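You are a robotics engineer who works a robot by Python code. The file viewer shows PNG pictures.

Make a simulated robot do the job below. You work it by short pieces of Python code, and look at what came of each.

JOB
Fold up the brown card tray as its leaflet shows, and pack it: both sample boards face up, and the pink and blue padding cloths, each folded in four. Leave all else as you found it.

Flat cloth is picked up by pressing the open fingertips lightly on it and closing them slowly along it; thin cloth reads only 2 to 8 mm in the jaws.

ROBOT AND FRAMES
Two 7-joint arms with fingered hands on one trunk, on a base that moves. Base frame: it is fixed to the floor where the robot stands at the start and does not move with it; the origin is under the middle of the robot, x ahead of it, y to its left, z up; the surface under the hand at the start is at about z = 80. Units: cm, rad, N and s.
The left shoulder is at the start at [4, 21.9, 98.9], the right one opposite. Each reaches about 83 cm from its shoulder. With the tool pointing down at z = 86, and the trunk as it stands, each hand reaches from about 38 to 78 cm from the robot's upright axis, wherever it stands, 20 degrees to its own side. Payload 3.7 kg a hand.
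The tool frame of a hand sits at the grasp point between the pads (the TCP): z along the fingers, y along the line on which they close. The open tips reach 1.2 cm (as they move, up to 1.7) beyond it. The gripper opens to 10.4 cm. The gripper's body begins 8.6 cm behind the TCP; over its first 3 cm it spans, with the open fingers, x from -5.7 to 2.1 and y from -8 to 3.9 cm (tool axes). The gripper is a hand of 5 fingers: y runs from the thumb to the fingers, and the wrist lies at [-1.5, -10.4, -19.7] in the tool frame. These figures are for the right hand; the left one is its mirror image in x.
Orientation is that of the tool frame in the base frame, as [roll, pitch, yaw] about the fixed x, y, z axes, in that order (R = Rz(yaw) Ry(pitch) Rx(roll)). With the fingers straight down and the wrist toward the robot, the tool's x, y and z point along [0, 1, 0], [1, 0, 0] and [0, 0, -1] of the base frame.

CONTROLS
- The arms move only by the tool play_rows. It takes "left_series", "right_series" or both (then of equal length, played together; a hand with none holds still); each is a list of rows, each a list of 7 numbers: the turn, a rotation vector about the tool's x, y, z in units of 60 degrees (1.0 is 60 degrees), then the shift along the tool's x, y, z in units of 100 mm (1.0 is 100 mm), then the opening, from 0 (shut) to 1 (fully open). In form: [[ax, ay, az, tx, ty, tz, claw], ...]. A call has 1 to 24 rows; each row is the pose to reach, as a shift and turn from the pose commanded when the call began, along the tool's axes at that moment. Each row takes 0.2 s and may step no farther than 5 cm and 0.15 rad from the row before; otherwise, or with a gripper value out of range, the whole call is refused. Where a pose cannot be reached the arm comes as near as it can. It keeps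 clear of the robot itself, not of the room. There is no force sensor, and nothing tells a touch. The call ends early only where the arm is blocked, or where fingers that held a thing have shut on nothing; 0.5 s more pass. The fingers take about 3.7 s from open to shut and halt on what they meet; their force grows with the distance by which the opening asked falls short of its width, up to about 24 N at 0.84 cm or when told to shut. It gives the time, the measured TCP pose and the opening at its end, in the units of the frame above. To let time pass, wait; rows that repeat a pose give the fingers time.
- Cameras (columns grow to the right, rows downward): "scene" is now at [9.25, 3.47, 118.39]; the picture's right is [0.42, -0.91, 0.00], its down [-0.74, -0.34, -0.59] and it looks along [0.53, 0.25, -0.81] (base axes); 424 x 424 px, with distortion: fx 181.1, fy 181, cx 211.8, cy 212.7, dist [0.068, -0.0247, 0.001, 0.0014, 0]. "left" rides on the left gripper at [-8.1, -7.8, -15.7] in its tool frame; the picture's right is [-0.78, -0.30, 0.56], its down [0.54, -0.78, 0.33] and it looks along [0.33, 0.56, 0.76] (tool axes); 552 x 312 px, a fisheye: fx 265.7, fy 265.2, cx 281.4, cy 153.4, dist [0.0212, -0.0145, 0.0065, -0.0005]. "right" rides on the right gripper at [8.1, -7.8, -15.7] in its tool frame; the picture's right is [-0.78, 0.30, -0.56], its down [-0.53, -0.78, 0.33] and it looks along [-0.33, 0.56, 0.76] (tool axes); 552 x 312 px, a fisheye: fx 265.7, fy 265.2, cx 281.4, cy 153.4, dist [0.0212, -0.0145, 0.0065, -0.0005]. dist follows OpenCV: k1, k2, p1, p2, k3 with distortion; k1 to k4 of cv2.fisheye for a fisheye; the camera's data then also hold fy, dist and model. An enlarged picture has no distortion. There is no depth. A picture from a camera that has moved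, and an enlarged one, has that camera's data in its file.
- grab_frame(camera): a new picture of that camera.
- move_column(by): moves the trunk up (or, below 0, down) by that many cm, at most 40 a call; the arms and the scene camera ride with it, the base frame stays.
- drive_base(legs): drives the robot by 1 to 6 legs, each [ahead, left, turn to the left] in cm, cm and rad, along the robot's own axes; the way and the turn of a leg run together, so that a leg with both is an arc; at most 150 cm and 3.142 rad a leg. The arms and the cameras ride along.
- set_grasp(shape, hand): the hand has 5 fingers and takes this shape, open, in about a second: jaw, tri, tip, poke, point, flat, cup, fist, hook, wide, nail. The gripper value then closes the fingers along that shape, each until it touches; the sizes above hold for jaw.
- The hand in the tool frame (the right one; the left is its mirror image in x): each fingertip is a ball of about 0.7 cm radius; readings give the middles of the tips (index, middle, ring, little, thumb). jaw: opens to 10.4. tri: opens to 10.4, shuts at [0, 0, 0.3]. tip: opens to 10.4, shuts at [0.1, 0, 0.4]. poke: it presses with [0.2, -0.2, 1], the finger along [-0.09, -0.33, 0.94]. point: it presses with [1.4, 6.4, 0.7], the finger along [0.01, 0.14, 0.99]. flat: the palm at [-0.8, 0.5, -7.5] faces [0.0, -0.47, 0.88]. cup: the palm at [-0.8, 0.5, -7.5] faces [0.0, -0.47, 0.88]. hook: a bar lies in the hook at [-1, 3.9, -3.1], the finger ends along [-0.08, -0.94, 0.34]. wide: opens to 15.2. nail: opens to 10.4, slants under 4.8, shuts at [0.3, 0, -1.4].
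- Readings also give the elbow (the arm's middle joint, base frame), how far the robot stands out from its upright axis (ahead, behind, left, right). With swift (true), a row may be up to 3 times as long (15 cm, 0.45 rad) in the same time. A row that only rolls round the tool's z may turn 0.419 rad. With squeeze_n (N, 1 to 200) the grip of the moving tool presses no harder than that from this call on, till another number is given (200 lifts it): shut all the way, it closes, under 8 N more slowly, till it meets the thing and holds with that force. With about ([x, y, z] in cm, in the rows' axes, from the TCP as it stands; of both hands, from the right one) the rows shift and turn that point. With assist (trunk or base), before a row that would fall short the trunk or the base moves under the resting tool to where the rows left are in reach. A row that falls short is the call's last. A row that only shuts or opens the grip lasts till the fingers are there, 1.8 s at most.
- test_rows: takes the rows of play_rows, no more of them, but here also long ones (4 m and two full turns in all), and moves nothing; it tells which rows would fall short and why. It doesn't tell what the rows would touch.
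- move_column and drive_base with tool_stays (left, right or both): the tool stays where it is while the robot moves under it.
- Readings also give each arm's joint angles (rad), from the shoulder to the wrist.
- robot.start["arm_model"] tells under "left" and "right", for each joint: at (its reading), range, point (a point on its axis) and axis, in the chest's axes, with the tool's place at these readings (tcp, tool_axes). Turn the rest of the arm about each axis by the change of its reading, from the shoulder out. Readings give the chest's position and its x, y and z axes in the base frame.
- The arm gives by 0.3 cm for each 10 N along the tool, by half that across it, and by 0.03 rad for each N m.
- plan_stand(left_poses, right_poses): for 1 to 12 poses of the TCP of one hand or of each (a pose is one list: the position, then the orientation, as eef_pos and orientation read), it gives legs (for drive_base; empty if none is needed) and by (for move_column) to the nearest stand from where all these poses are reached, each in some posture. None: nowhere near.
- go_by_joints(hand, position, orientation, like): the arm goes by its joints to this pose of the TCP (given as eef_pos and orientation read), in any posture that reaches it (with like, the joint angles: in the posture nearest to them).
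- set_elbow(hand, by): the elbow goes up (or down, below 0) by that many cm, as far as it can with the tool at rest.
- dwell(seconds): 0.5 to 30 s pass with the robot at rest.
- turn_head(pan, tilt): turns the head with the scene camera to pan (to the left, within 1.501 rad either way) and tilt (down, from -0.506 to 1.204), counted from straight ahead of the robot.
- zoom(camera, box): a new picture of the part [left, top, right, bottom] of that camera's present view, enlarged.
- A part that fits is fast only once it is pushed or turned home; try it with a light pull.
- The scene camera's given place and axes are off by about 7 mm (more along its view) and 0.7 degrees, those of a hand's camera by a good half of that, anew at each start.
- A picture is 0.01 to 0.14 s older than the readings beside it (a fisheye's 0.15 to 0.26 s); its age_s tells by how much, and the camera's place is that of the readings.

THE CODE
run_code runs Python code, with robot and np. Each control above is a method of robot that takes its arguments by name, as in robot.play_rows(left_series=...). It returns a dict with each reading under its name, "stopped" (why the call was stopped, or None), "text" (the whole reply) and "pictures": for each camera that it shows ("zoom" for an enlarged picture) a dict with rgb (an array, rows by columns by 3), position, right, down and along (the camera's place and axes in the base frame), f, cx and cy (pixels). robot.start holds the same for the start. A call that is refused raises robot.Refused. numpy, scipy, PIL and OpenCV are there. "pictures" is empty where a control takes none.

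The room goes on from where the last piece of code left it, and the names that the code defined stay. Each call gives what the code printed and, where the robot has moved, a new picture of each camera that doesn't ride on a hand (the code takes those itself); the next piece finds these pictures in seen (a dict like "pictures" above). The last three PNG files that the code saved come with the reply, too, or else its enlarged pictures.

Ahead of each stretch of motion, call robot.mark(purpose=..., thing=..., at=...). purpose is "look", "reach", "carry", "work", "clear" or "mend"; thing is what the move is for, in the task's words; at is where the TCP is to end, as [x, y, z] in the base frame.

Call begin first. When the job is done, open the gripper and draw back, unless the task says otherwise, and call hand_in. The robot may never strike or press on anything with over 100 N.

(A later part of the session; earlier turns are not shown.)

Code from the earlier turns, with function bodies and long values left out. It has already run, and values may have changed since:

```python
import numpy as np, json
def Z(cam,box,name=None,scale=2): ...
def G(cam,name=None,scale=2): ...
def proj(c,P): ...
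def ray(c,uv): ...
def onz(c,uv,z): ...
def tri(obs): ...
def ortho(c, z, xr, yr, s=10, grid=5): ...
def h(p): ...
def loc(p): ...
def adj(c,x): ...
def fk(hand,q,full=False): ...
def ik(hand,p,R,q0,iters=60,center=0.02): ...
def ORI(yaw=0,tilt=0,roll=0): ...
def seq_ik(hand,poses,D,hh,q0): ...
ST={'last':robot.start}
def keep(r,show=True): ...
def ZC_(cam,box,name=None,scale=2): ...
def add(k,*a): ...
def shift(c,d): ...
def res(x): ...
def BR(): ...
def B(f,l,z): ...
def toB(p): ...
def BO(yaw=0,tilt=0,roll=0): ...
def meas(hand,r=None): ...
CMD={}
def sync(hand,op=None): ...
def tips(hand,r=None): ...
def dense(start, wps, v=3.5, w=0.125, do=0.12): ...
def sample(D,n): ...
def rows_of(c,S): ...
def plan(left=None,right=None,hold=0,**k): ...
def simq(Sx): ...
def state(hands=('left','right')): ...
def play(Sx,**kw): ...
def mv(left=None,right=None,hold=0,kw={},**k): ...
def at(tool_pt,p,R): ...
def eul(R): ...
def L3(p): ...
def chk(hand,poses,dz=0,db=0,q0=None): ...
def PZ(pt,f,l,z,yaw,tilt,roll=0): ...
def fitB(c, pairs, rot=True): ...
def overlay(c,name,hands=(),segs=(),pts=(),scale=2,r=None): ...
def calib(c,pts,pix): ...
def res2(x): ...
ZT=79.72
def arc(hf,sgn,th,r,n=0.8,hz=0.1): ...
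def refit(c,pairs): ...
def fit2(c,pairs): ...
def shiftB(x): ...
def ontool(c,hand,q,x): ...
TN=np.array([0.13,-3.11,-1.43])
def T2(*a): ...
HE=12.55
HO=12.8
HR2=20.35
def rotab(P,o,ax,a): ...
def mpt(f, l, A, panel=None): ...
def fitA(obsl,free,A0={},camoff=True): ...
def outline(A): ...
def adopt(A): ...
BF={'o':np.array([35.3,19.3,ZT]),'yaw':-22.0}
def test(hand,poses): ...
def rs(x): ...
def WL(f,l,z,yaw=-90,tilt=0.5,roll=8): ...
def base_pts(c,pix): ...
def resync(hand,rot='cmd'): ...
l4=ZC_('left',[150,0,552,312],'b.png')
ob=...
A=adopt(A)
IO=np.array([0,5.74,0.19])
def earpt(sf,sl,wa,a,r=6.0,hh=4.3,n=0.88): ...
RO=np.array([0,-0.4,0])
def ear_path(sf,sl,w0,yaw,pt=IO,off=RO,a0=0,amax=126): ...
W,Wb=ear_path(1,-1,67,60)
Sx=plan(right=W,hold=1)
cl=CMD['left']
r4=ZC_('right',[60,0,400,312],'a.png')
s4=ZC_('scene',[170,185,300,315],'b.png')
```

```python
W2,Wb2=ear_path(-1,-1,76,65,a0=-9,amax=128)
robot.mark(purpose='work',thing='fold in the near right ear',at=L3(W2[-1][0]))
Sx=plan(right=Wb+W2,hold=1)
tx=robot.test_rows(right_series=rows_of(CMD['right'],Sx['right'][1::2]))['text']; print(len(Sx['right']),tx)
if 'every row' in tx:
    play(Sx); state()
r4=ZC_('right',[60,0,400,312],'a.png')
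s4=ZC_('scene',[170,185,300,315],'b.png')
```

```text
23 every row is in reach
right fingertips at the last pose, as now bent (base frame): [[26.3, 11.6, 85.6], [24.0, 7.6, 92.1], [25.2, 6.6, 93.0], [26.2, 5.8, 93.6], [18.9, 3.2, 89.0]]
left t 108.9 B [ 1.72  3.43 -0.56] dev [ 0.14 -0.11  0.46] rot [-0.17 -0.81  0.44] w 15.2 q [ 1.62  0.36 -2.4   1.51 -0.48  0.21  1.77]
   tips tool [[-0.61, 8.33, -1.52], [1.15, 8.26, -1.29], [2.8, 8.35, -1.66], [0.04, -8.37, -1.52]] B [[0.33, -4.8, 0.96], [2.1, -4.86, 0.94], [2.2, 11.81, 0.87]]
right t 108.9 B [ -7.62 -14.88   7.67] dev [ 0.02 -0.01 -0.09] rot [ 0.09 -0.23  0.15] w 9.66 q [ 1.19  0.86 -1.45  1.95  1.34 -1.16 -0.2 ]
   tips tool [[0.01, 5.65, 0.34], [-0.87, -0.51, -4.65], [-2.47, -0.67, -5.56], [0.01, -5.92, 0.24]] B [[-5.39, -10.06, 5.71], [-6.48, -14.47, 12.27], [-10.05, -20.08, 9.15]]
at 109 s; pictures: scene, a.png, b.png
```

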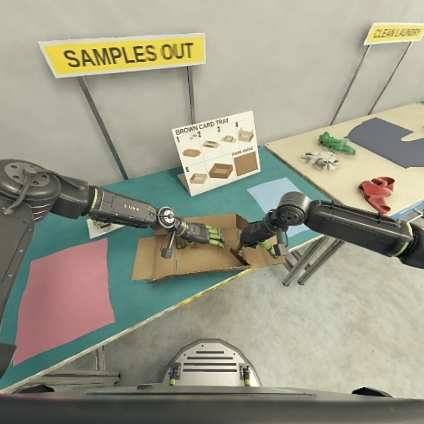

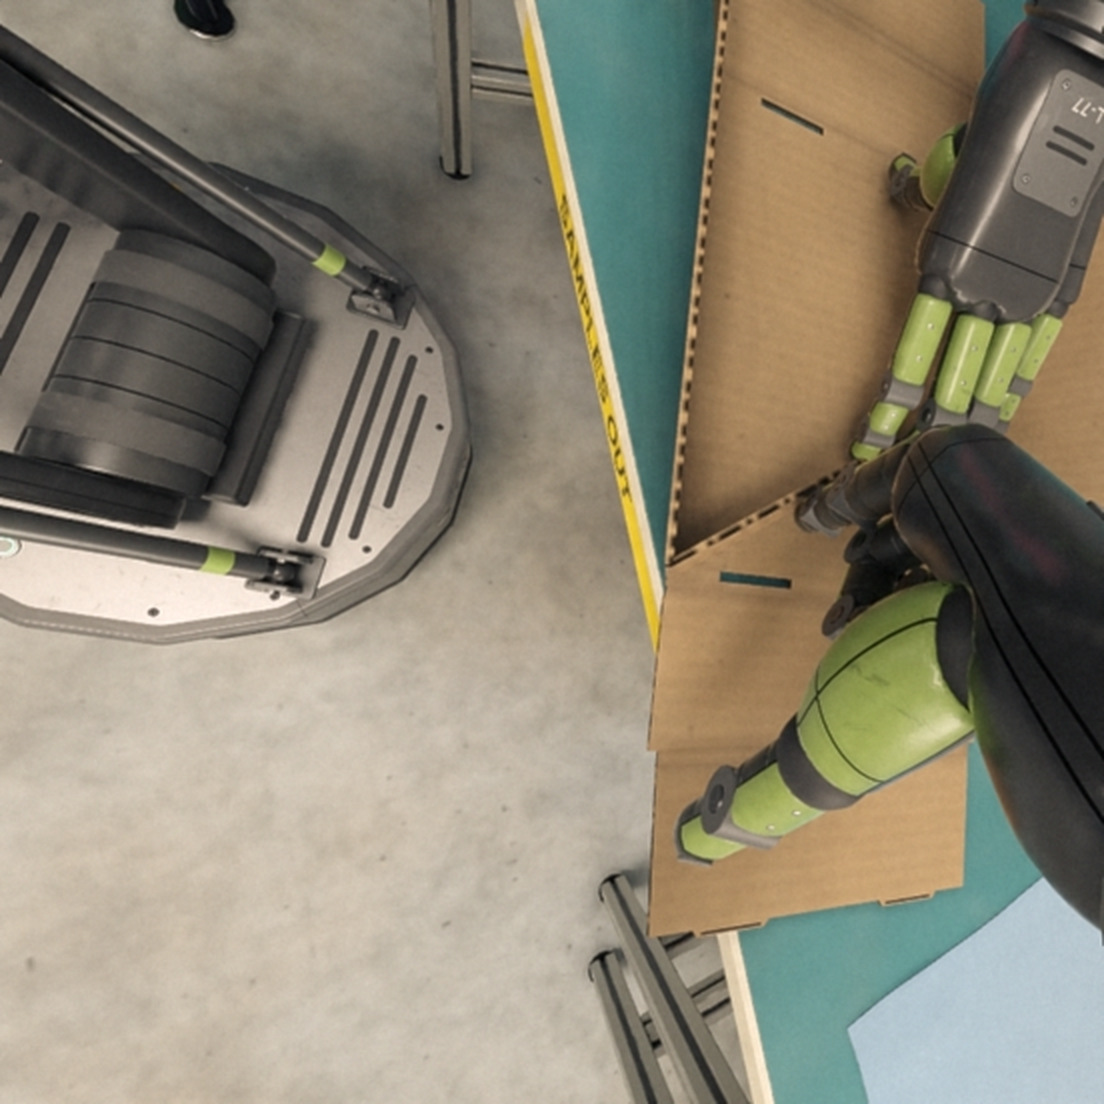

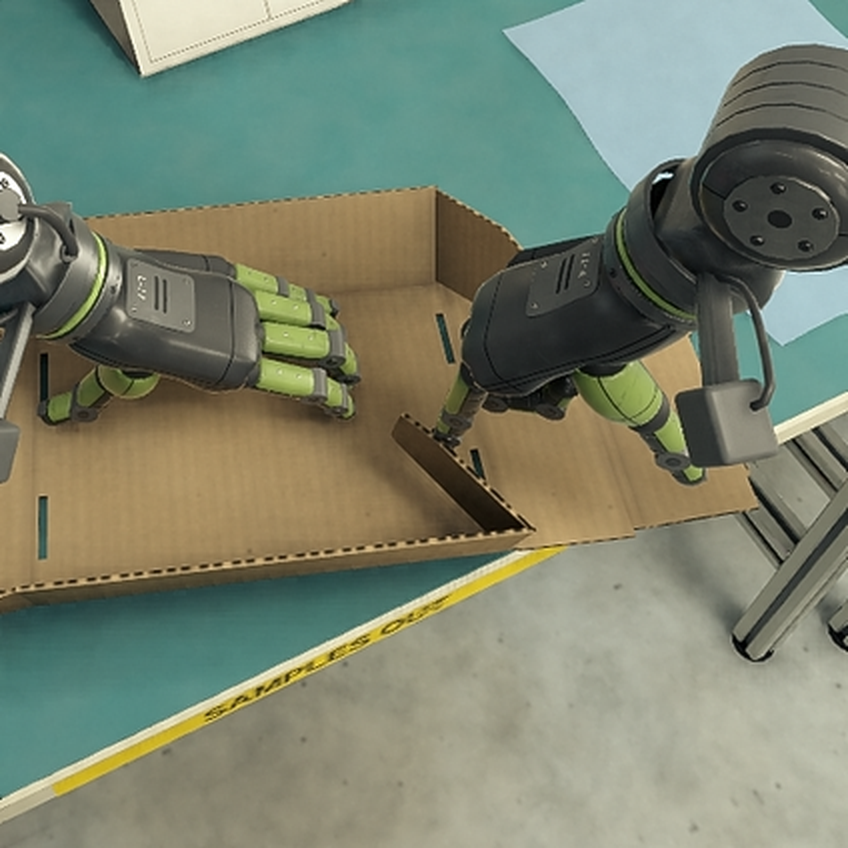

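```python
LO=np.array([0.2,0.2,0])
WLf,WLfb=ear_path(1,1,67,-65,off=LO)
cl=CMD['left']
robot.mark(purpose='reach',thing='base of the tray and far left ear',at=L3(B(0,-2.5,1)))
wl=[(cl[0]+[0,0,1.2],None,1.,0.8),(cl[0]+[0,0,9.5],None,1.,3.2),(WLf[0][0]+[0,0,0.5],WLf[0][1],1.,3.8)]
wr=Wb2+[(*PZ(IO,-3,-14,10.5,65,-10),1.,2.0)]
Sx=plan(left=wl); Sr=plan(right=wr)['right']; n=len(Sx['left'])
CM=dict(CMD); CMD['right']=list(Sr[-1]); Sr2=plan(right=[(B(0,-4,10.5),BO(65,0),1.,3.5)])['right']; CMD.update(CM)
Sr=Sr+Sr2; n=max(n,len(Sr)); Sx['left']+=[Sx['left'][-1]]*(n-len(Sx['left'])); Sx['right']=Sr+[Sr[-1]]*(n-len(Sr))
for i in range(n): print(i,toB(Sx['left'][i][0]),toB(Sx['right'][i][0]))
play(Sx)
keep(robot.set_grasp(shape='nail',hand='left')); state()
s4=ZC_('scene',[130,180,310,340],'b.png')
```

```text
0 [ 1.58  3.54 -0.29] [ -6.9  -16.64   7.7 ]
1 [1.58 3.54 1.21] [ -6.61 -18.45   7.62]
2 [1.58 3.54 4.13] [ -7.01 -20.32   7.52]
3 [1.58 3.54 7.05] [ -7.45 -21.17   9.65]
4 [2.33 5.13 8.74] [ -7.72 -21.66  11.85]
5 [3.81 8.22 9.26] [ -6.55 -20.38  11.77]
6 [ 5.29 11.31  9.78] [ -5.38 -19.09  11.68]
7 [ 6.77 14.4  10.3 ] [ -4.3  -16.07  11.45]
8 [ 8.25 17.49 10.82] [ -3.23 -13.06  11.21]
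9 [ 9.73 20.58 11.34] [ -2.15 -10.04  10.97]
10 [11.21 23.67 11.86] [-1.08 -7.02 10.74]
11 [11.21 23.67 11.86] [-0.  -4.  10.5]
left t 114.1 B [11.12 23.74 11.77] dev [-0.09  0.06 -0.09] rot [-0.35 -0.48 -0.03] w 9.71 q [ 1.98  0.61 -2.52  1.39 -0.75  0.7   2.39]
   tips tool [[0.03, 5.86, 0.21], [0.89, -0.33, -4.45], [2.56, -0.68, -5.09], [-0.17, -5.99, 0.07]] B [[13.5, 18.71, 9.91], [12.3, 23.25, 16.14], [8.52, 28.89, 13.4]]
right t 114.1 B [-0.01 -4.01 10.43] dev [-0.01 -0.01 -0.07] rot [-0.23 -0.02  0.26] w 9.25 q [ 1.19  0.63 -1.37  1.75  1.39 -0.96 -0.22]
   tips tool [[-0.03, 5.84, 0.18], [-0.87, -0.51, -4.65], [-2.47, -0.67, -5.56], [0.01, -5.92, 0.24]] B [[2.46, 1.28, 10.23], [0.56, -4.81, 15.08], [-2.5, -9.38, 10.21]]
at 115 s; pictures: scene, b.png
```

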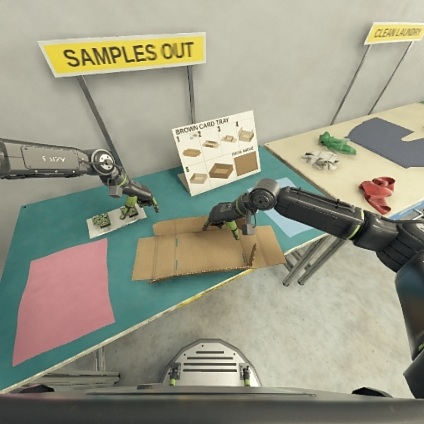

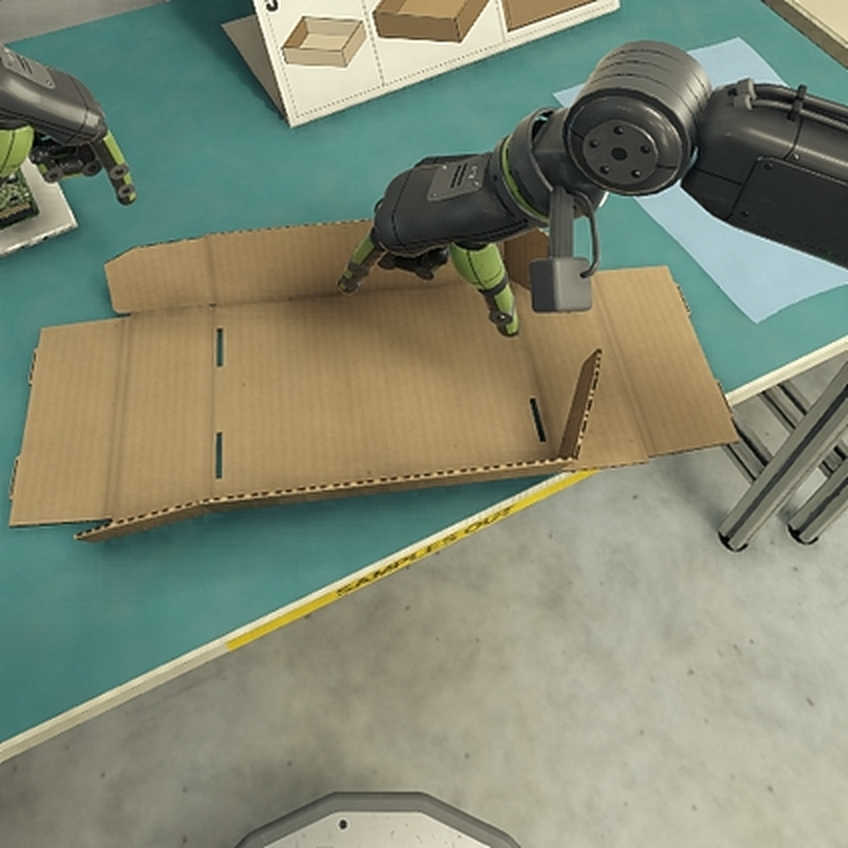

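```python
resync('left'); resync('right')
robot.mark(purpose='work',thing='hold the base; fold in the far left ear',at=L3(WLf[-1][0]))
mv(right=[(B(0,-2.8,2.0),BO(65,0),1.,3),(B(0,-2.8,0.65),None,1.,0.7)],left=[WLf[1]],hold=1)
mv(left=WLf[2:],hold=1); state(['right'])
l4=ZC_('left',[150,0,500,312],'a.png')
s4=ZC_('scene',[130,180,310,340],'b.png')
```

```text
left resync [-0.16  0.05  0.12]
right resync [-0.    0.02  0.02]
left t 118.7 B [10.69 23.65  4.84] dev [ 0.09 -0.02 -0.28] rot [-0.25 -0.43 -0.03] w 9.4 q [ 1.69  0.69 -2.24  1.33 -1.08  0.71  2.52]
   tips tool [[0.03, 5.86, 0.21], [0.96, -0.42, -4.62], [2.54, -0.69, -5.5], [-0.08, -5.92, 0.09]] B [[13.08, 18.63, 2.97], [11.93, 23.22, 9.39], [8.21, 28.78, 6.44]]
right t 118.7 B [ 0.05 -2.65  1.08] dev [0.05 0.15 0.43] rot [-0.2  -0.22  0.26] w 9.54 q [ 1.04  0.55 -1.44  1.59  1.29 -0.8  -0.3 ]
   tips tool [[-0.03, 5.84, 0.18], [-0.87, -0.51, -4.65], [-2.47, -0.67, -5.56], [-0.03, -6.07, 0.1]] B [[2.52, 2.64, 0.89], [0.61, -3.47, 5.74], [-2.46, -8.18, 0.99]]
left t 121.1 B [ 4.19 14.85  8.11] dev [ 0.11 -0.01 -0.19] rot [-0.25 -0.43  0.09] w 8.93 q [ 1.88  0.56 -2.37  1.67 -1.27  0.58  3.01]
   tips tool [[-0.1, 4.69, 0.5], [0.96, -0.42, -4.62], [2.54, -0.69, -5.5], [0.01, -5.94, 0.21]] B [[5.95, 10.87, 6.29], [5.43, 14.42, 12.66], [1.76, 20.06, 9.61]]
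right t 121.1 B [ 0.15 -2.61  1.16] dev [0.15 0.19 0.51] rot [ 0.48 -0.41  0.32] w 9.45 q [ 1.03  0.55 -1.44  1.59  1.29 -0.79 -0.31]
   tips tool [[0.16, 5.27, 0.45], [-0.87, -0.51, -4.65], [-2.47, -0.67, -5.56], [-0.02, -6.07, 0.14]] B [[2.21, 2.25, 0.77], [0.7, -3.48, 5.81], [-2.36, -8.14, 0.96]]
at 123 s; pictures: scene, a.png, b.png
```

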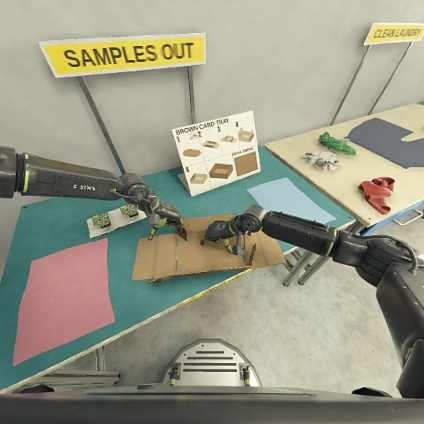

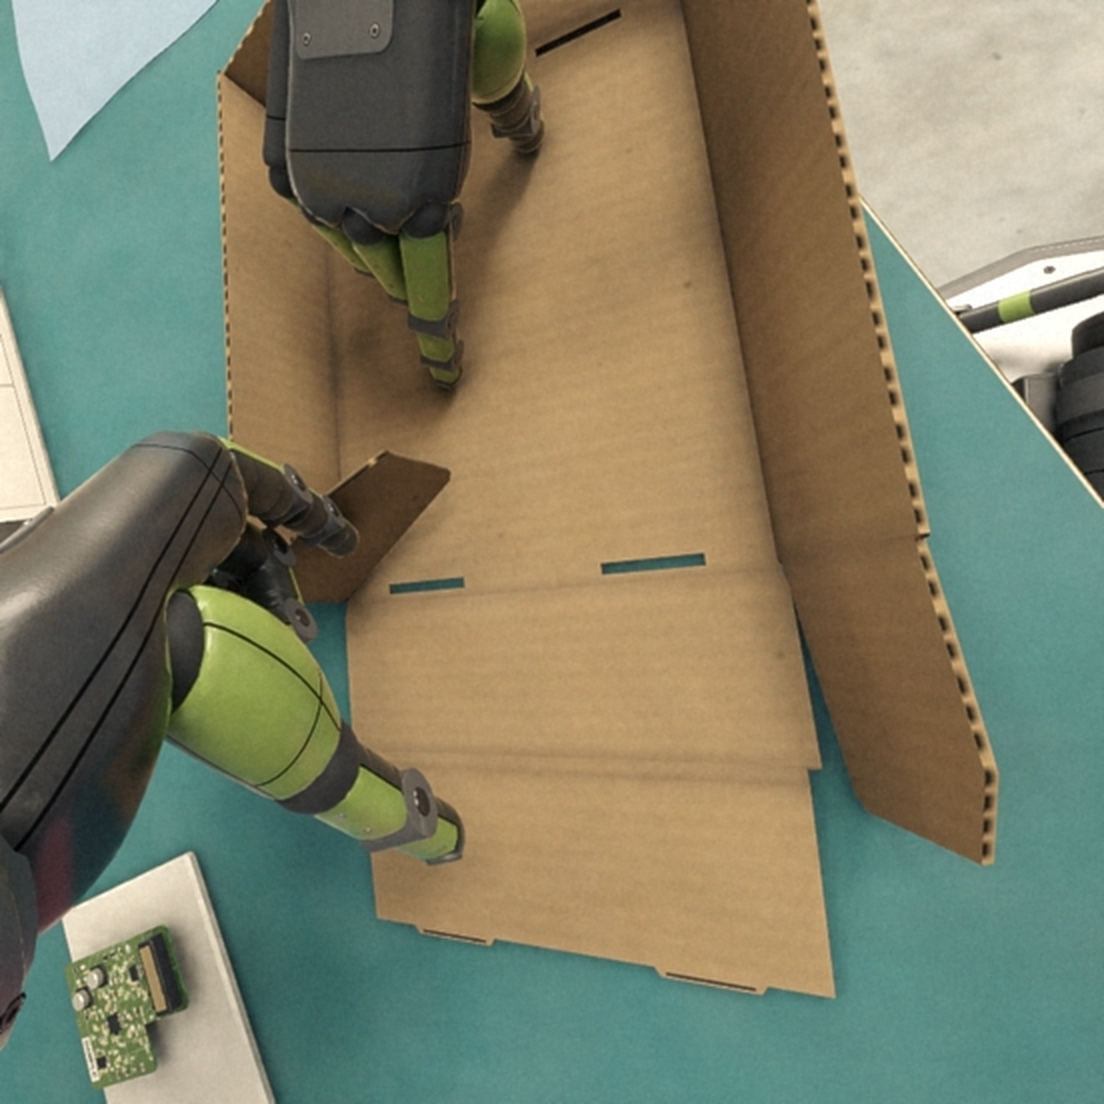

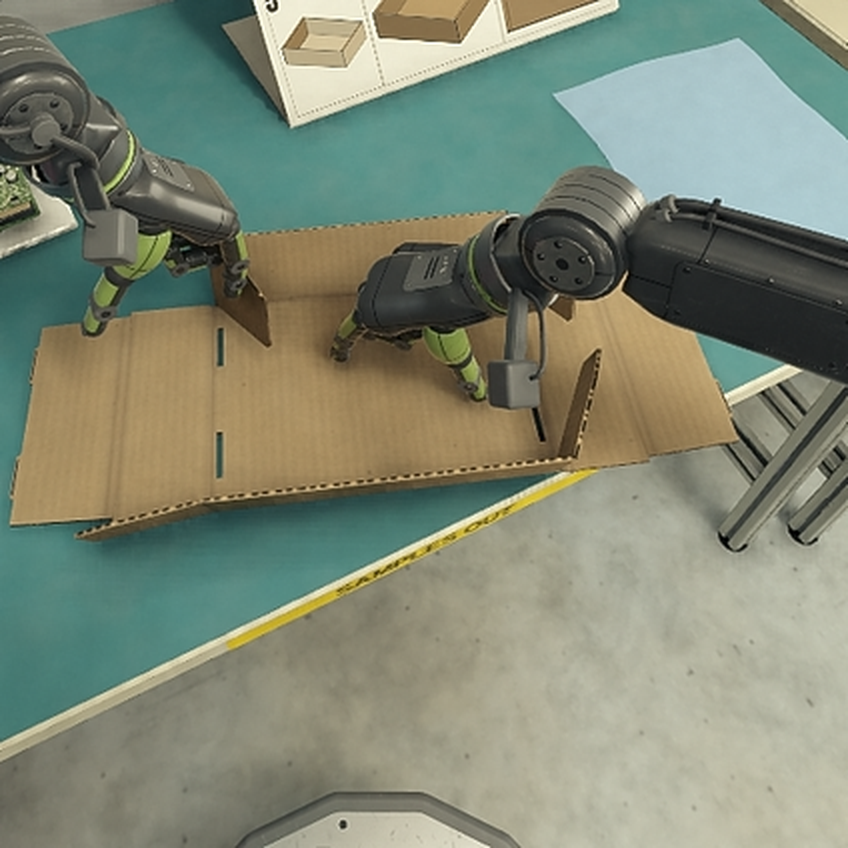

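```python
WLn,WLnb=ear_path(-1,1,76,-65,off=LO,a0=-7,amax=128)
Sx=plan(left=WLfb+WLn,hold=1)
tx=robot.test_rows(left_series=rows_of(CMD['left'],Sx['left'][1::2]))['text']; print(len(Sx['left']),tx)
print(ST['last']['left_elbow'],ST['last']['right_elbow'])
```

```text
23 left hand would fall short: row 4, 5, 6, 7, 8, 9, 10, 11 (row 4: joint 3, 7 at its end (1 is at the shoulder); short by 7.5 cm and 0.017 rad; another posture of the arm reaches the last pose; with assist the robot looks for a place from which the rows are in reach)
left fingertips at the last pose, as now bent (base frame): [[31.8, 31.5, 85.4], [32.3, 34.9, 91.8], [33.8, 35.2, 92.7], [34.9, 35.3, 93.3], [30.4, 41.4, 88.7]]
[35.2, 59.91, 126.9] [3.19, -7.38, 105.79]
at 125 s; pictures: scene
```

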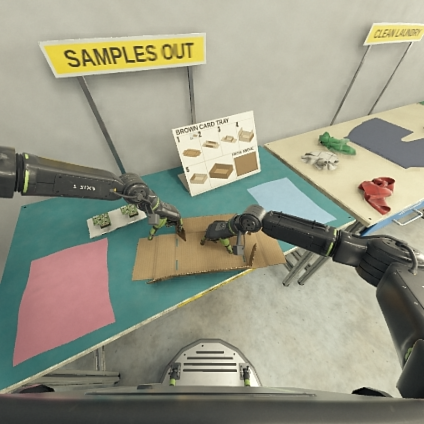

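```python
def chest():
    r=ST['last']; return np.array(r['chest position']),np.array(r['chest axes']).T
def ikB(hand,p,R,q0,n=3):
    cp,cR=chest(); q=np.array(q0,float)
    for i in range(n): q,ep,er,m=ik(hand,cR.T@(p-cp),cR.T@R,q,center=0.005)
    return q,ep,er,m
def swing(hand,qa,qb):
    cp,cR=chest()
    for s in np.linspace(0,1,7):
        T,Q=fk(hand,qa+(qb-qa)*s); T=cp+cR@T; Q=cR@Q
        print(round(s,2),toB(T),'idx',toB(T+Q@[0,5.8,0.9]),'thumb',toB(T+Q@[0,-6,0.9]))
pa=PZ(IO,4,20,14,-65,-12); pb=PZ(IO,-13.5,19,13,-65,-17)
qa=ikB('left',*pa,ST['last']['left_joint angles'],1); qb=ikB('left',*pb,[1.19,0.86,-1.45,1.95,1.34,-1.16,-0.2]); print(qa,qb)
swing('left',qa[0],qb[0])
Sx=plan(left=WLfb[:2]+[(*PZ(IO,6.2,17.8,9,-65,-17),1.,3),(*pa,1.,3)])
print(robot.test_rows(left_series=rows_of(CMD['left'],Sx['left']))['text'])
```

```text
(array([ 1.8 ,  1.1 , -1.97,  1.87, -1.39,  0.93,  2.81]), np.float64(2.7056661287843684e-14), np.float64(1.425808902607719e-15), np.float64(0.15821638572348196)) (array([ 1.15,  1.35, -1.29,  2.48,  1.37, -1.22,  0.14]), np.float64(0.9525597066379825), np.float64(0.027959816557343163), np.float64(0.0))
0.0 [ 1.64 25.05 15.38] idx [ 3.96 20.08 13.29] thumb [-0.92 30.54 15.75]
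0.17 [-0.48 14.17 20.62] idx [ 0.93  8.55 21.54] thumb [-1.89 19.42 17.92]
0.33 [ 1.12  9.62 27.36] idx [ 2.81  4.9  30.42] thumb [-0.23 13.4  22.81]
0.5 [ 4.34 10.98 29.54] idx [ 7.08  7.21 33.11] thumb [ 2.29 13.82 24.59]
0.67 [ 4.31 15.19 25.29] idx [ 8.27 11.66 27.8 ] thumb [ 1.03 18.23 21.19]
0.83 [-2.5  19.74 18.41] idx [ 1.77 15.71 18.49] thumb [-6.56 23.84 16.54]
1.0 [-14.96  24.34  14.72] idx [-12.59  19.63  12.14] thumb [-17.64  29.7   15.64]
every row is in reach
left fingertips at the last pose, as now bent (base frame): [[43.6, 38.5, 93.3], [43.8, 42.8, 99.5], [45.3, 43.2, 100.4], [46.4, 43.3, 101.0], [41.9, 49.0, 95.8]]
at 127 s; pictures: scene
```

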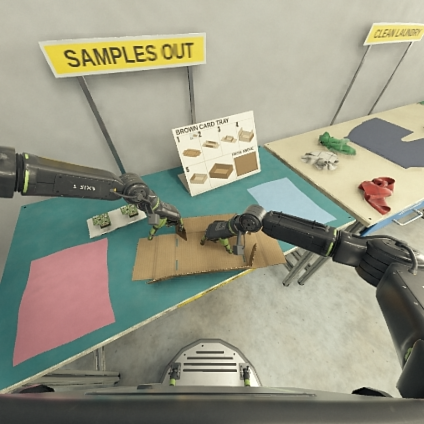

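```python
WLn,WLnb=ear_path(-1,1,76,-100,off=LO,a0=-7,amax=128)
pb=PZ(IO,-12.5,19,12.5,-100,-17)
qb=ikB('left',*pb,[1.19,0.86,-1.45,1.95,1.34,-1.16,-0.6]); print(qb); swing('left',qa[0],qb[0])
robot.mark(purpose='reach',thing='near left ear',at=L3(pb[0]))
play(Sx)
r=keep(robot.go_by_joints(hand='left',position=L3(pb[0]),orientation=eul(pb[1]),like=[float(a) for a in qb[0]]))
sync('left'); state()
resync('right')
Sx=plan(left=[(*PZ(IO,-13.3,18.9,9,-100,-17),1.,3)]+WLn[1:],hold=1)
tx=robot.test_rows(left_series=rows_of(CMD['left'],Sx['left']))['text']; print(len(Sx['left']),tx)
```

```text
(array([ 1.21,  1.23, -1.32,  2.26,  1.63, -1.29, -0.63]), np.float64(2.1018137570293107e-14), np.float64(5.491863689966715e-16), np.float64(0.22170736211104725))
0.0 [ 1.64 25.05 15.38] idx [ 3.96 20.08 13.29] thumb [-0.92 30.54 15.75]
0.17 [ 1.12 14.04 21.04] idx [ 2.2   8.37 22.08] thumb [ 0.18 19.34 18.23]
0.33 [ 4.8  10.03 27.82] idx [ 5.98  5.17 30.88] thumb [ 4.27 14.05 23.3 ]
0.5 [ 9.41 12.63 28.99] idx [11.62  8.29 32.27] thumb [ 8.23 16.35 24.35]
0.67 [ 9.08 17.65 23.41] idx [12.4  13.12 25.09] thumb [ 6.66 22.17 20.16]
0.83 [ 1.11 21.64 16.56] idx [ 3.72 16.5  15.48] thumb [-1.07 27.28 15.96]
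1.0 [-11.56  24.35  14.36] idx [-12.48  19.14  11.8 ] thumb [-10.52  30.26  15.26]
left t 134.0 B [-11.61  24.4   14.35] dev [0. 0. 0.] rot [0. 0. 0.] w 9.22 q [ 1.19  1.23 -1.28  2.27  1.62 -1.31 -0.62]
   tips tool [[0.02, 5.93, 0.19], [0.96, -0.42, -4.62], [2.54, -0.69, -5.5], [0.01, -5.85, 0.07]] B [[-12.57, 18.87, 12.44], [-10.85, 23.31, 18.89], [-10.62, 29.93, 15.99]]
right t 134.0 B [ 0.15 -2.56  1.23] dev [0.15 0.24 0.58] rot [ 0.65 -0.3   0.26] w 8.76 q [ 1.03  0.55 -1.43  1.59  1.3  -0.79 -0.32]
   tips tool [[0.03, 5.13, 0.4], [-0.87, -0.51, -4.65], [-2.47, -0.67, -5.56], [0.13, -5.81, 0.2]] B [[2.27, 2.11, 0.89], [0.7, -3.44, 5.87], [-2.4, -7.78, 0.96]]
right resync [-0.01 -0.01 -0.03]
14 every row is in reach
left fingertips at the last pose, as now bent (base frame): [[32.0, 30.3, 85.6], [34.9, 34.0, 92.1], [36.3, 33.3, 92.9], [37.3, 32.8, 93.5], [37.0, 40.4, 89.1]]
at 135 s; pictures: scene
```

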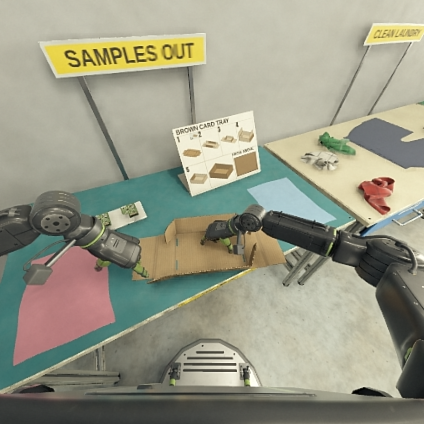

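```python
robot.mark(purpose='work',thing='fold in the near left ear',at=L3(WLn[-1][0]))
play(Sx); state(['left'])
l4=ZC_('left',[150,0,500,312],'a.png')
robot.mark(purpose='clear',thing='near left ear',at=L3(WLnb[-1][0]))
mv(left=WLnb+[(*PZ(IO,-3,15,12,-80,-10),1.,3)])
s4=ZC_('scene',[130,180,310,340],'b.png')
l5=ZC_('left',[150,0,500,312],'c.png')
```

```text
left t 138.3 B [-4.13 15.11  7.82] dev [0.08 0.01 0.06] rot [0.16 0.26 0.08] w 8.99 q [ 1.14  0.81 -1.37  1.89  1.45 -1.27 -0.59]
   tips tool [[0.06, 5.13, 0.37], [0.96, -0.42, -4.62], [2.54, -0.69, -5.5], [0.01, -5.85, 0.07]] B [[-4.9, 10.38, 5.96], [-3.32, 14.0, 12.35], [-3.14, 20.63, 9.47]]
left t 140.8 B [-3.96 20.6  13.23] dev [0.02 0.06 0.05] rot [-0.18  0.38  0.13] w 9.25 q [ 1.13  1.09 -1.23  2.03  1.55 -1.18 -0.39]
   tips tool [[-0.03, 5.76, 0.21], [0.96, -0.42, -4.62], [2.54, -0.69, -5.5], [0.01, -5.85, 0.07]] B [[-3.0, 15.04, 12.03], [-2.91, 20.4, 17.85], [-4.96, 26.29, 14.17]]
at 142 s; pictures: scene, a.png, b.png, c.png
```

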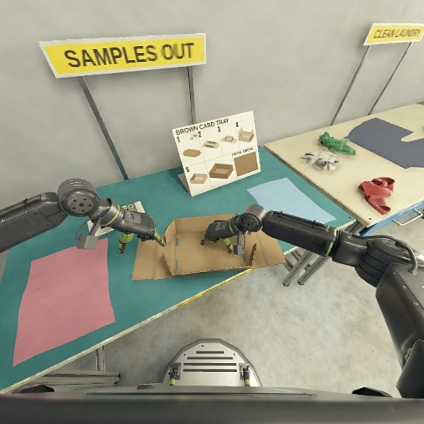

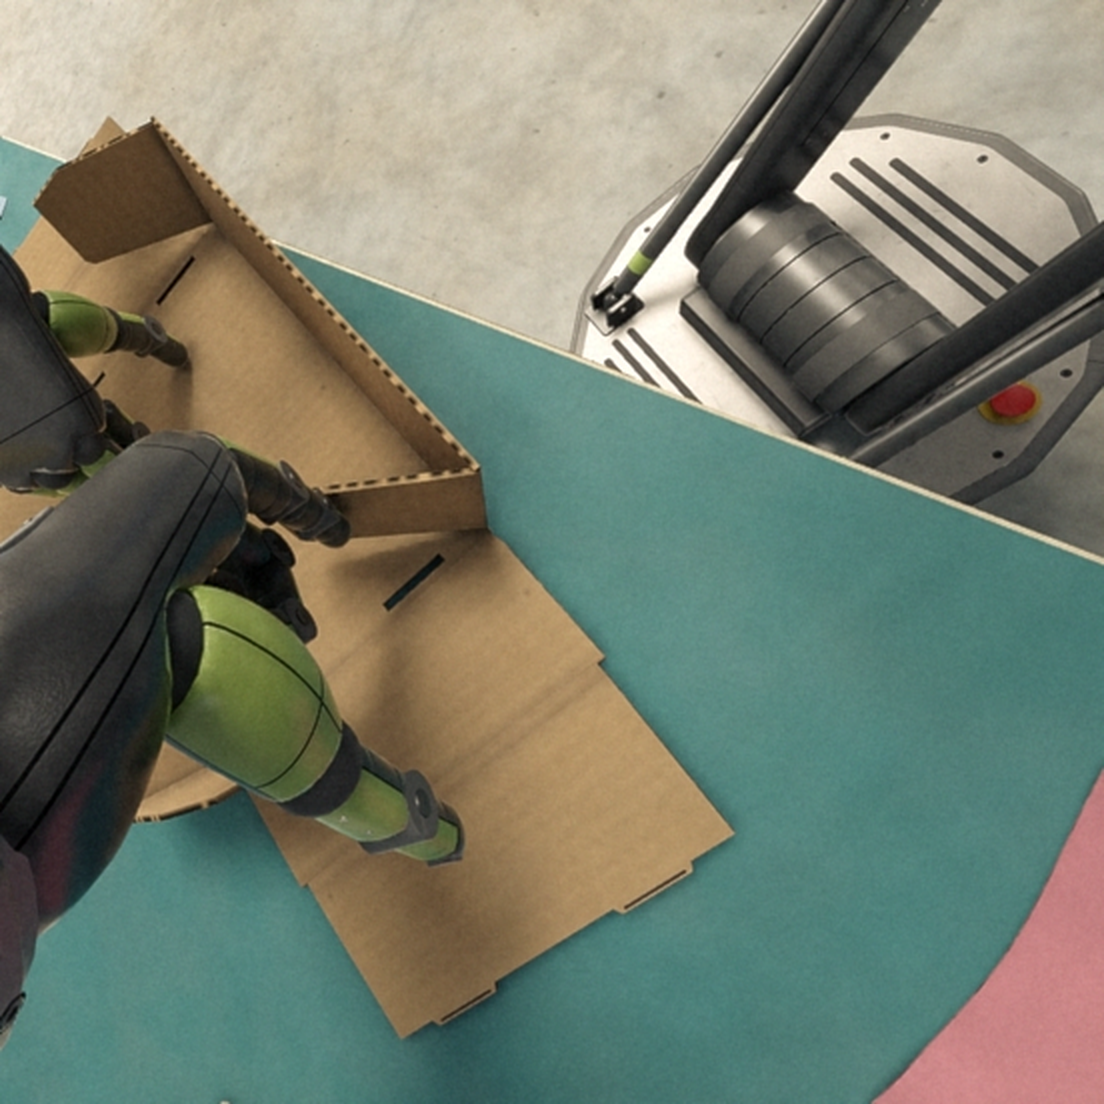

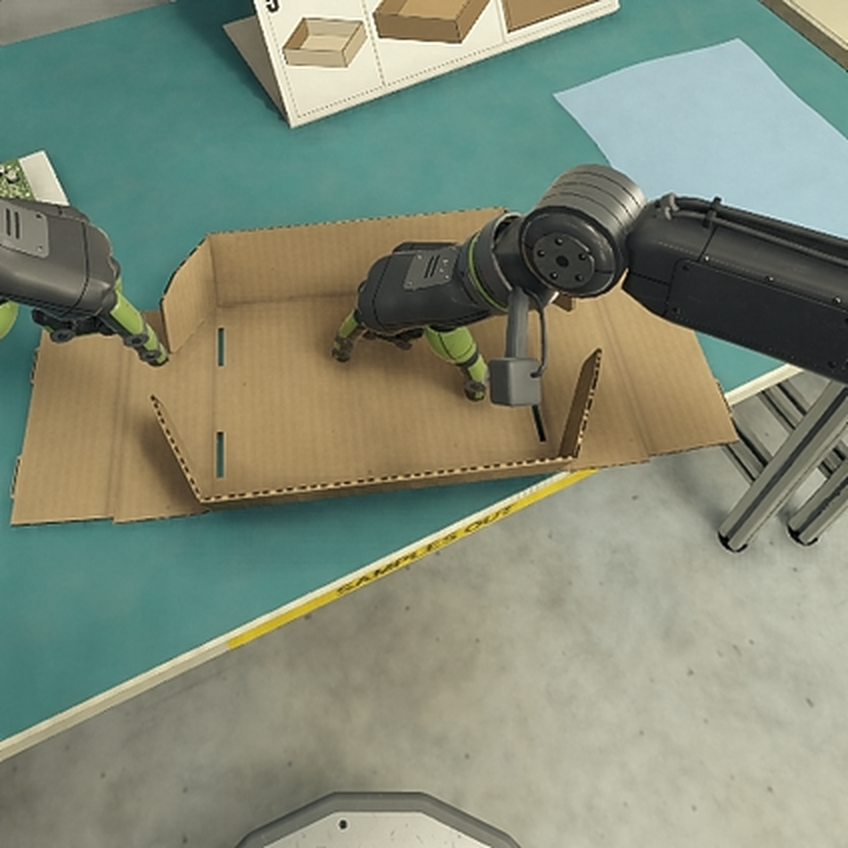

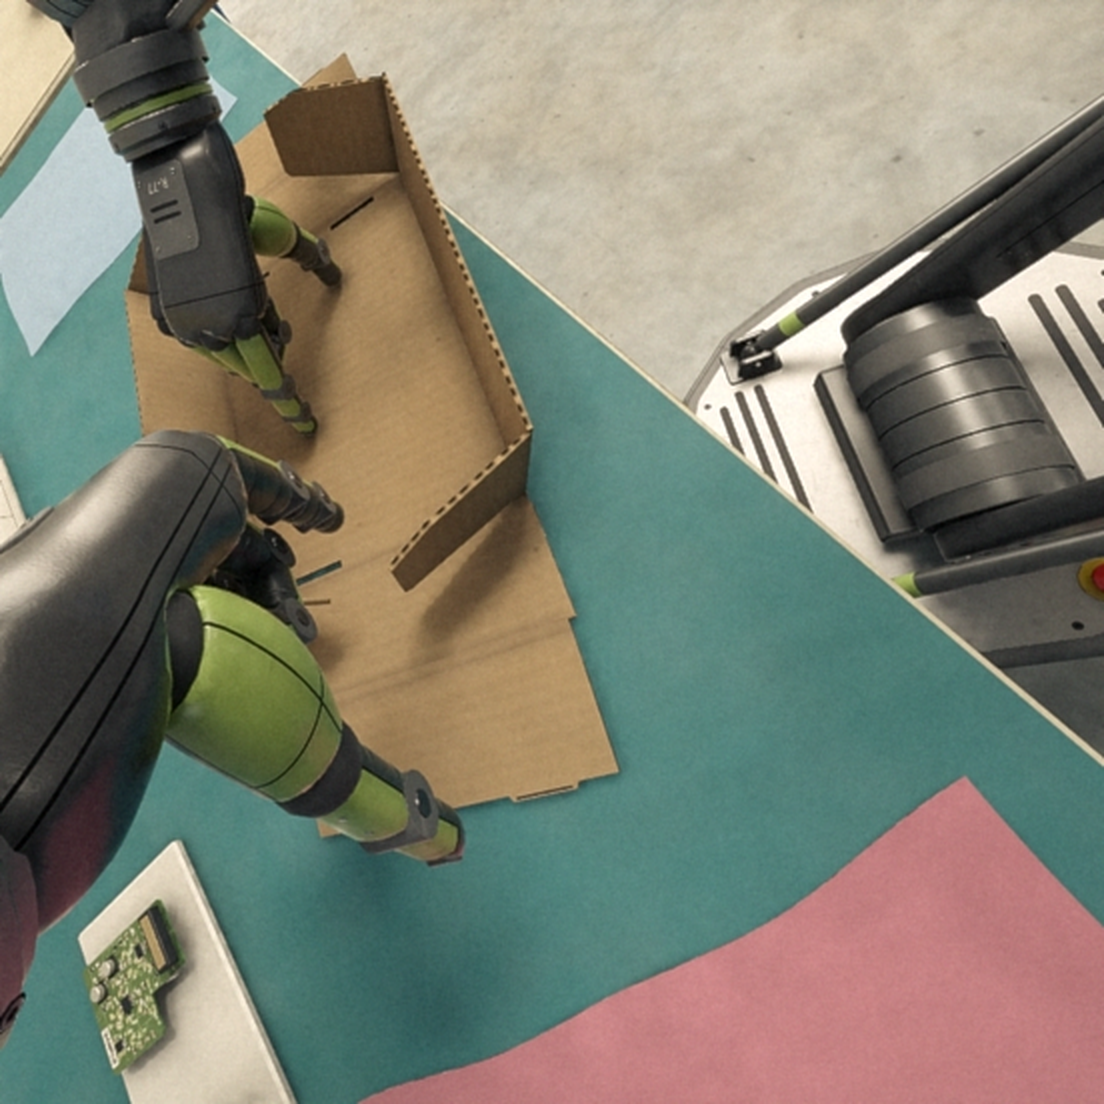

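```python
def flap(sl,th,ph,r=None,ro=None,n=0.9):
    # (l,z) of a ball centre on the outer face of the inner wall (r from its crease) or of the outer wall (ro from its foot)
    e='L' if sl>0 else 'R'; Aa={'o'+e:th,'i'+e:ph}; L_=HR2+r if r is not None else HO+ro
    a=toB(mpt(0,sl*L_,Aa,'end')); b=toB(mpt(0,sl*(L_+0.01),Aa,'end')); d=(b-a)/0.01
    nn=np.array([0,d[2],-d[1]])*sl
    return (a+n*nn)[1:]
print(flap(-1,0,0,5),flap(-1,90,0,5),flap(-1,90,90,5),flap(-1,90,180,5),flap(1,90,90,5))
resync('right')
cr=CMD['right']
wr=[(cr[0]+[0,0,1.2],None,1.,0.9),(cr[0]+[0,0,10.3],None,1.,3.3),(*PZ(TN,-6.3,-26,12,88,12),.45,3.8),(*PZ(TN,-6.5,-29.7,7,90,22),.45,3),(*PZ(TN,-6.6,-29.7,-0.9,90,27),.45,2.3)]
RLh=BO(-70,0)
wl=[(B(-1,11,11.5),BO(-72,-3),1.,1.5),(B(0,5.2,10),RLh,1.,1.5),(B(0,5.2,2.0),RLh,1.,2.5),(B(0,5.2,0.55),RLh,1.,0.8)]
robot.mark(purpose='reach',thing='under the right end flap',at=L3(wr[-1][0]))
Sx=plan(left=wl,right=wr,hold=1)
for i in range(0,len(Sx['left']),2): print(i,toB(Sx['left'][i][0]),toB(Sx['right'][i][0]))
tx=robot.test_rows(right_series=rows_of(CMD['right'],Sx['right'][::2]),left_series=rows_of(CMD['left'],Sx['left'][::2]))['text']; print(tx)
if 'every row' in tx: play(Sx); state()
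r4=ZC_('right',[60,0,400,312],'a.png')
s4=ZC_('scene',[130,180,310,340],'b.png')
```

```text
[-25.35  -0.74] [-13.7   12.71] [-7.34  8.42] [-11.25   2.06] [7.34 8.42]
right resync [-0.01  0.02  0.  ]
0 [-3.54 19.14 12.94] [-0.01 -2.79  1.45]
2 [-2.67 16.35 12.44] [-0.01 -2.79  6.56]
4 [-1.8  13.56 11.95] [-0.59 -4.69 10.95]
6 [-0.96 10.76 11.44] [ -2.63 -11.4   11.06]
8 [-0.47  7.93 10.71] [ -4.67 -18.11  11.17]
10 [-0.    5.2   9.82] [ -6.15 -23.79   9.87]
12 [-0.    5.2   4.88] [ -6.39 -26.28   5.61]
14 [-0.    5.2   1.34] [ -6.44 -26.28   1.36]
16 [-0.    5.2   0.55] [ -6.47 -26.28  -0.76]
every row is in reach
left fingertips at the last pose, as now bent (base frame): [[36.1, 18.8, 80.0], [36.6, 25.1, 85.0], [38.2, 25.5, 85.7], [39.3, 25.7, 86.3], [35.3, 30.5, 80.2]]
right fingertips at the last pose, as now bent (base frame): [[22.0, 0.7, 80.9], [20.8, -6.5, 82.9], [22.2, -7.6, 83.6], [23.2, -8.2, 84.1], [19.0, -8.6, 76.2]]
left t 148.9 B [0.07 5.   0.93] dev [ 0.07 -0.2   0.38] rot [0.19 0.07 0.1 ] w 9.8 q [ 0.94  0.65 -1.36  1.72  1.1  -0.82 -0.07]
   tips tool [[-0.07, 5.84, 0.16], [0.96, -0.42, -4.62], [2.54, -0.69, -5.5], [0.01, -6.0, 0.17]] B [[2.01, -0.51, 0.75], [0.84, 5.71, 5.55], [-1.98, 10.64, 0.78]]
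right t 148.9 B [ -6.35 -26.32  -0.78] dev [ 0.12 -0.04 -0.02] rot [0.08 0.   0.3 ] w 4.7 q [ 0.74  0.84 -1.06  0.98  2.34 -1.45 -1.96]
   tips tool [[0.09, 2.96, -1.41], [-0.87, -0.51, -4.65], [-2.58, -0.65, -5.45], [0.11, -3.15, -1.48]] B [[-6.45, -24.33, 1.82], [-5.46, -28.88, 3.13], [-6.44, -29.8, -0.9]]
at 151 s; pictures: scene, a.png, b.png
```

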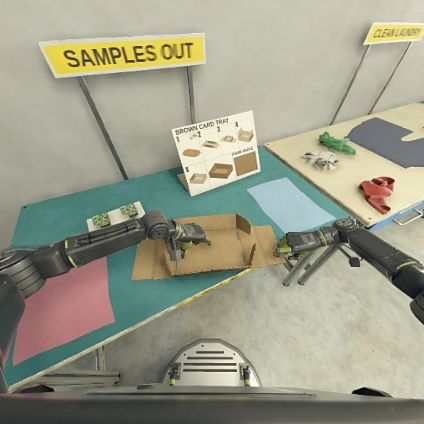

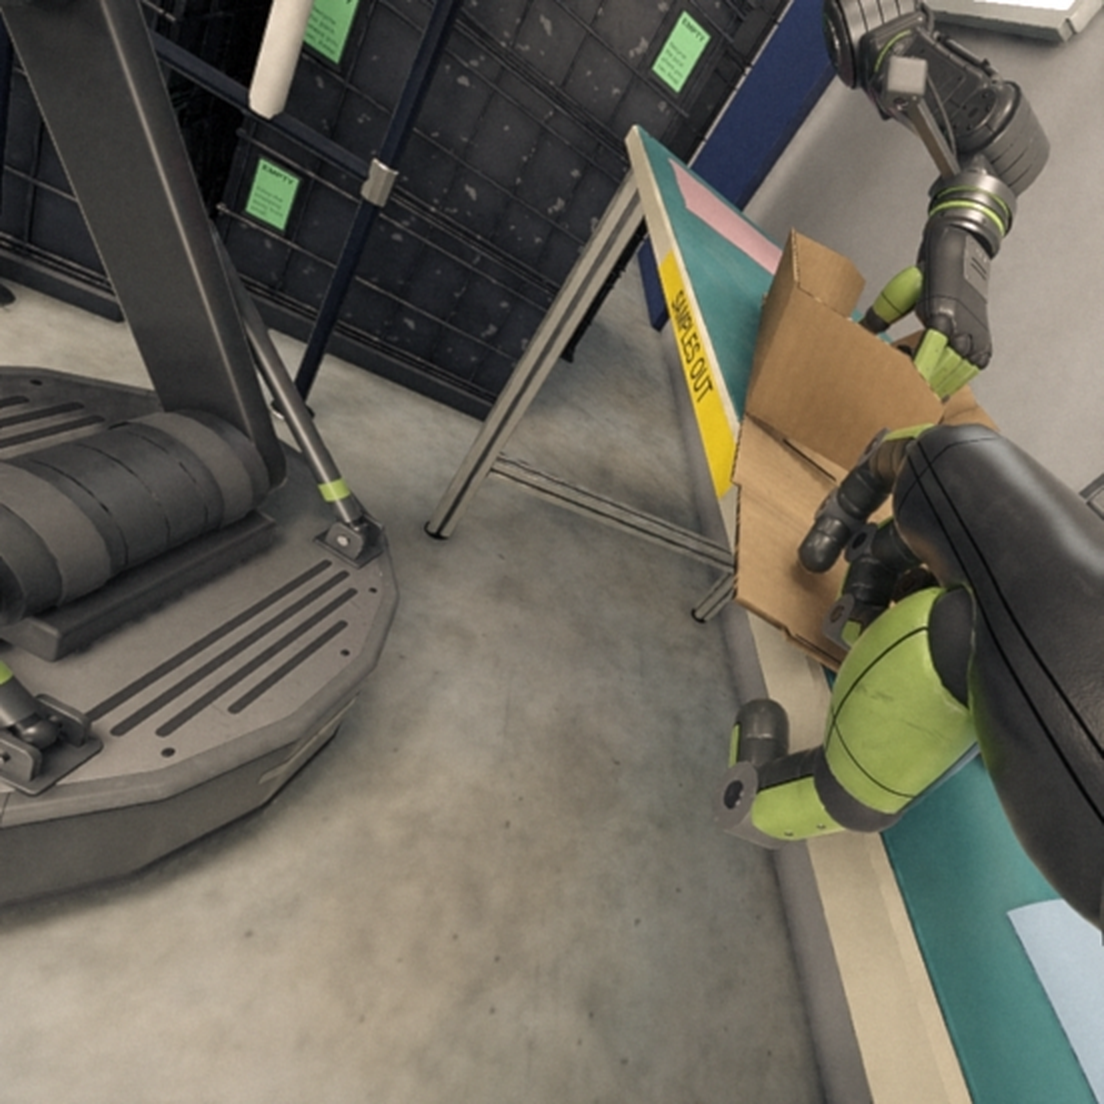

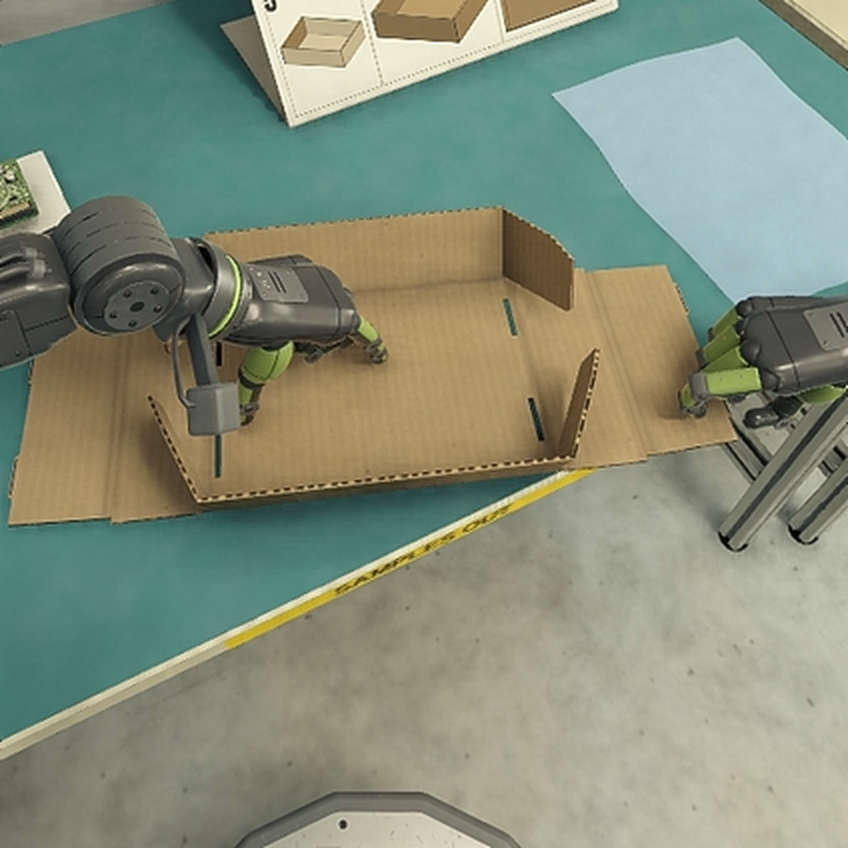

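```python
print('corner',toB(onz(r4,h((735,597)),ZT+.1)),'roll corner',toB(onz(r4,h((733,481)),ZT+.1)),'table edge',[toB(onz(r4,h(q),ZT)) for q in [(826,668),(882,833),(738,420)]])
def stroke(sl,keys,f,off,v=1.6,yaw=None):
    W=[]
    for th,ph,r_,tl in keys:
        l,z=flap(sl,th,ph,r_); W.append((*PZ(TN,f,l+off,z,yaw or -90*sl,tl),.45,v))
    return W
w=[(*PZ(TN,-6.6,-25.7,-0.9,90,27),.45,1.5),(*PZ(TN,-6.6,-25.6,0.3,90,26),.45,1.0)]
w+=stroke(-1,[(10,9,5.0,25),(23,20,4.9,23),(40,28,4.8,20),(58,36,4.7,16),(70,44,4.6,13),(82,54,4.6,10)],-6.3,-0.4)
print([toB(a[0]+a[1]@TN) for a in w])
robot.mark(purpose='work',thing='fold up the right end wall',at=L3(w[-1][0]))
mv(right=w,hold=1); state(['left'])
r4=ZC_('right',[60,0,400,312],'a.png')
s4=ZC_('scene',[170,185,300,315],'b.png')
l4=ZC_('left',[200,0,420,220],'c.png')
```

```text
corner [ -8.28 -26.38   0.1 ] roll corner [ -9.   -19.52   0.1 ] table edge [array([ -4.54, -26.88,   0.  ]), array([ -2.97, -31.8 ,   0.  ]), array([ -9.23, -13.11,   0.  ])]
[array([ -6.6, -25.7,  -0.9]), array([ -6.6, -25.6,   0.3]), array([ -6.3 , -25.65,   2.3 ]), array([ -6.3 , -24.29,   5.89]), array([ -6.3 , -21.5 ,   9.23]), array([ -6.3 , -17.58,  11.39]), array([ -6.3 , -14.49,  11.86]), array([ -6.3 , -11.26,  11.45])]
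right t 154.9 B [-6.1  -8.06 10.73] dev [ 0.07 -0.1   0.15] rot [-0.28 -0.17  0.36] w 4.76 q [ 1.07  0.82 -1.28  1.78  1.87 -1.02 -0.98]
   tips tool [[0.09, 2.96, -1.41], [-0.87, -0.51, -4.65], [-2.58, -0.65, -5.45], [0.11, -3.26, -1.35]] B [[-6.21, -5.38, 12.62], [-5.23, -9.34, 15.23], [-6.19, -11.5, 11.51]]
left t 154.9 B [0.11 4.9  1.1 ] dev [ 0.11 -0.3   0.55] rot [-0.23  0.04  0.27] w 8.87 q [ 0.94  0.65 -1.36  1.72  1.1  -0.81 -0.07]
   tips tool [[0.01, 5.07, 0.39], [0.96, -0.42, -4.62], [2.54, -0.69, -5.5], [0.0, -5.59, 0.08]] B [[1.88, 0.15, 0.73], [0.87, 5.65, 5.72], [-1.82, 10.14, 1.0]]
at 157 s; pictures: scene, a.png, b.png, c.png
```

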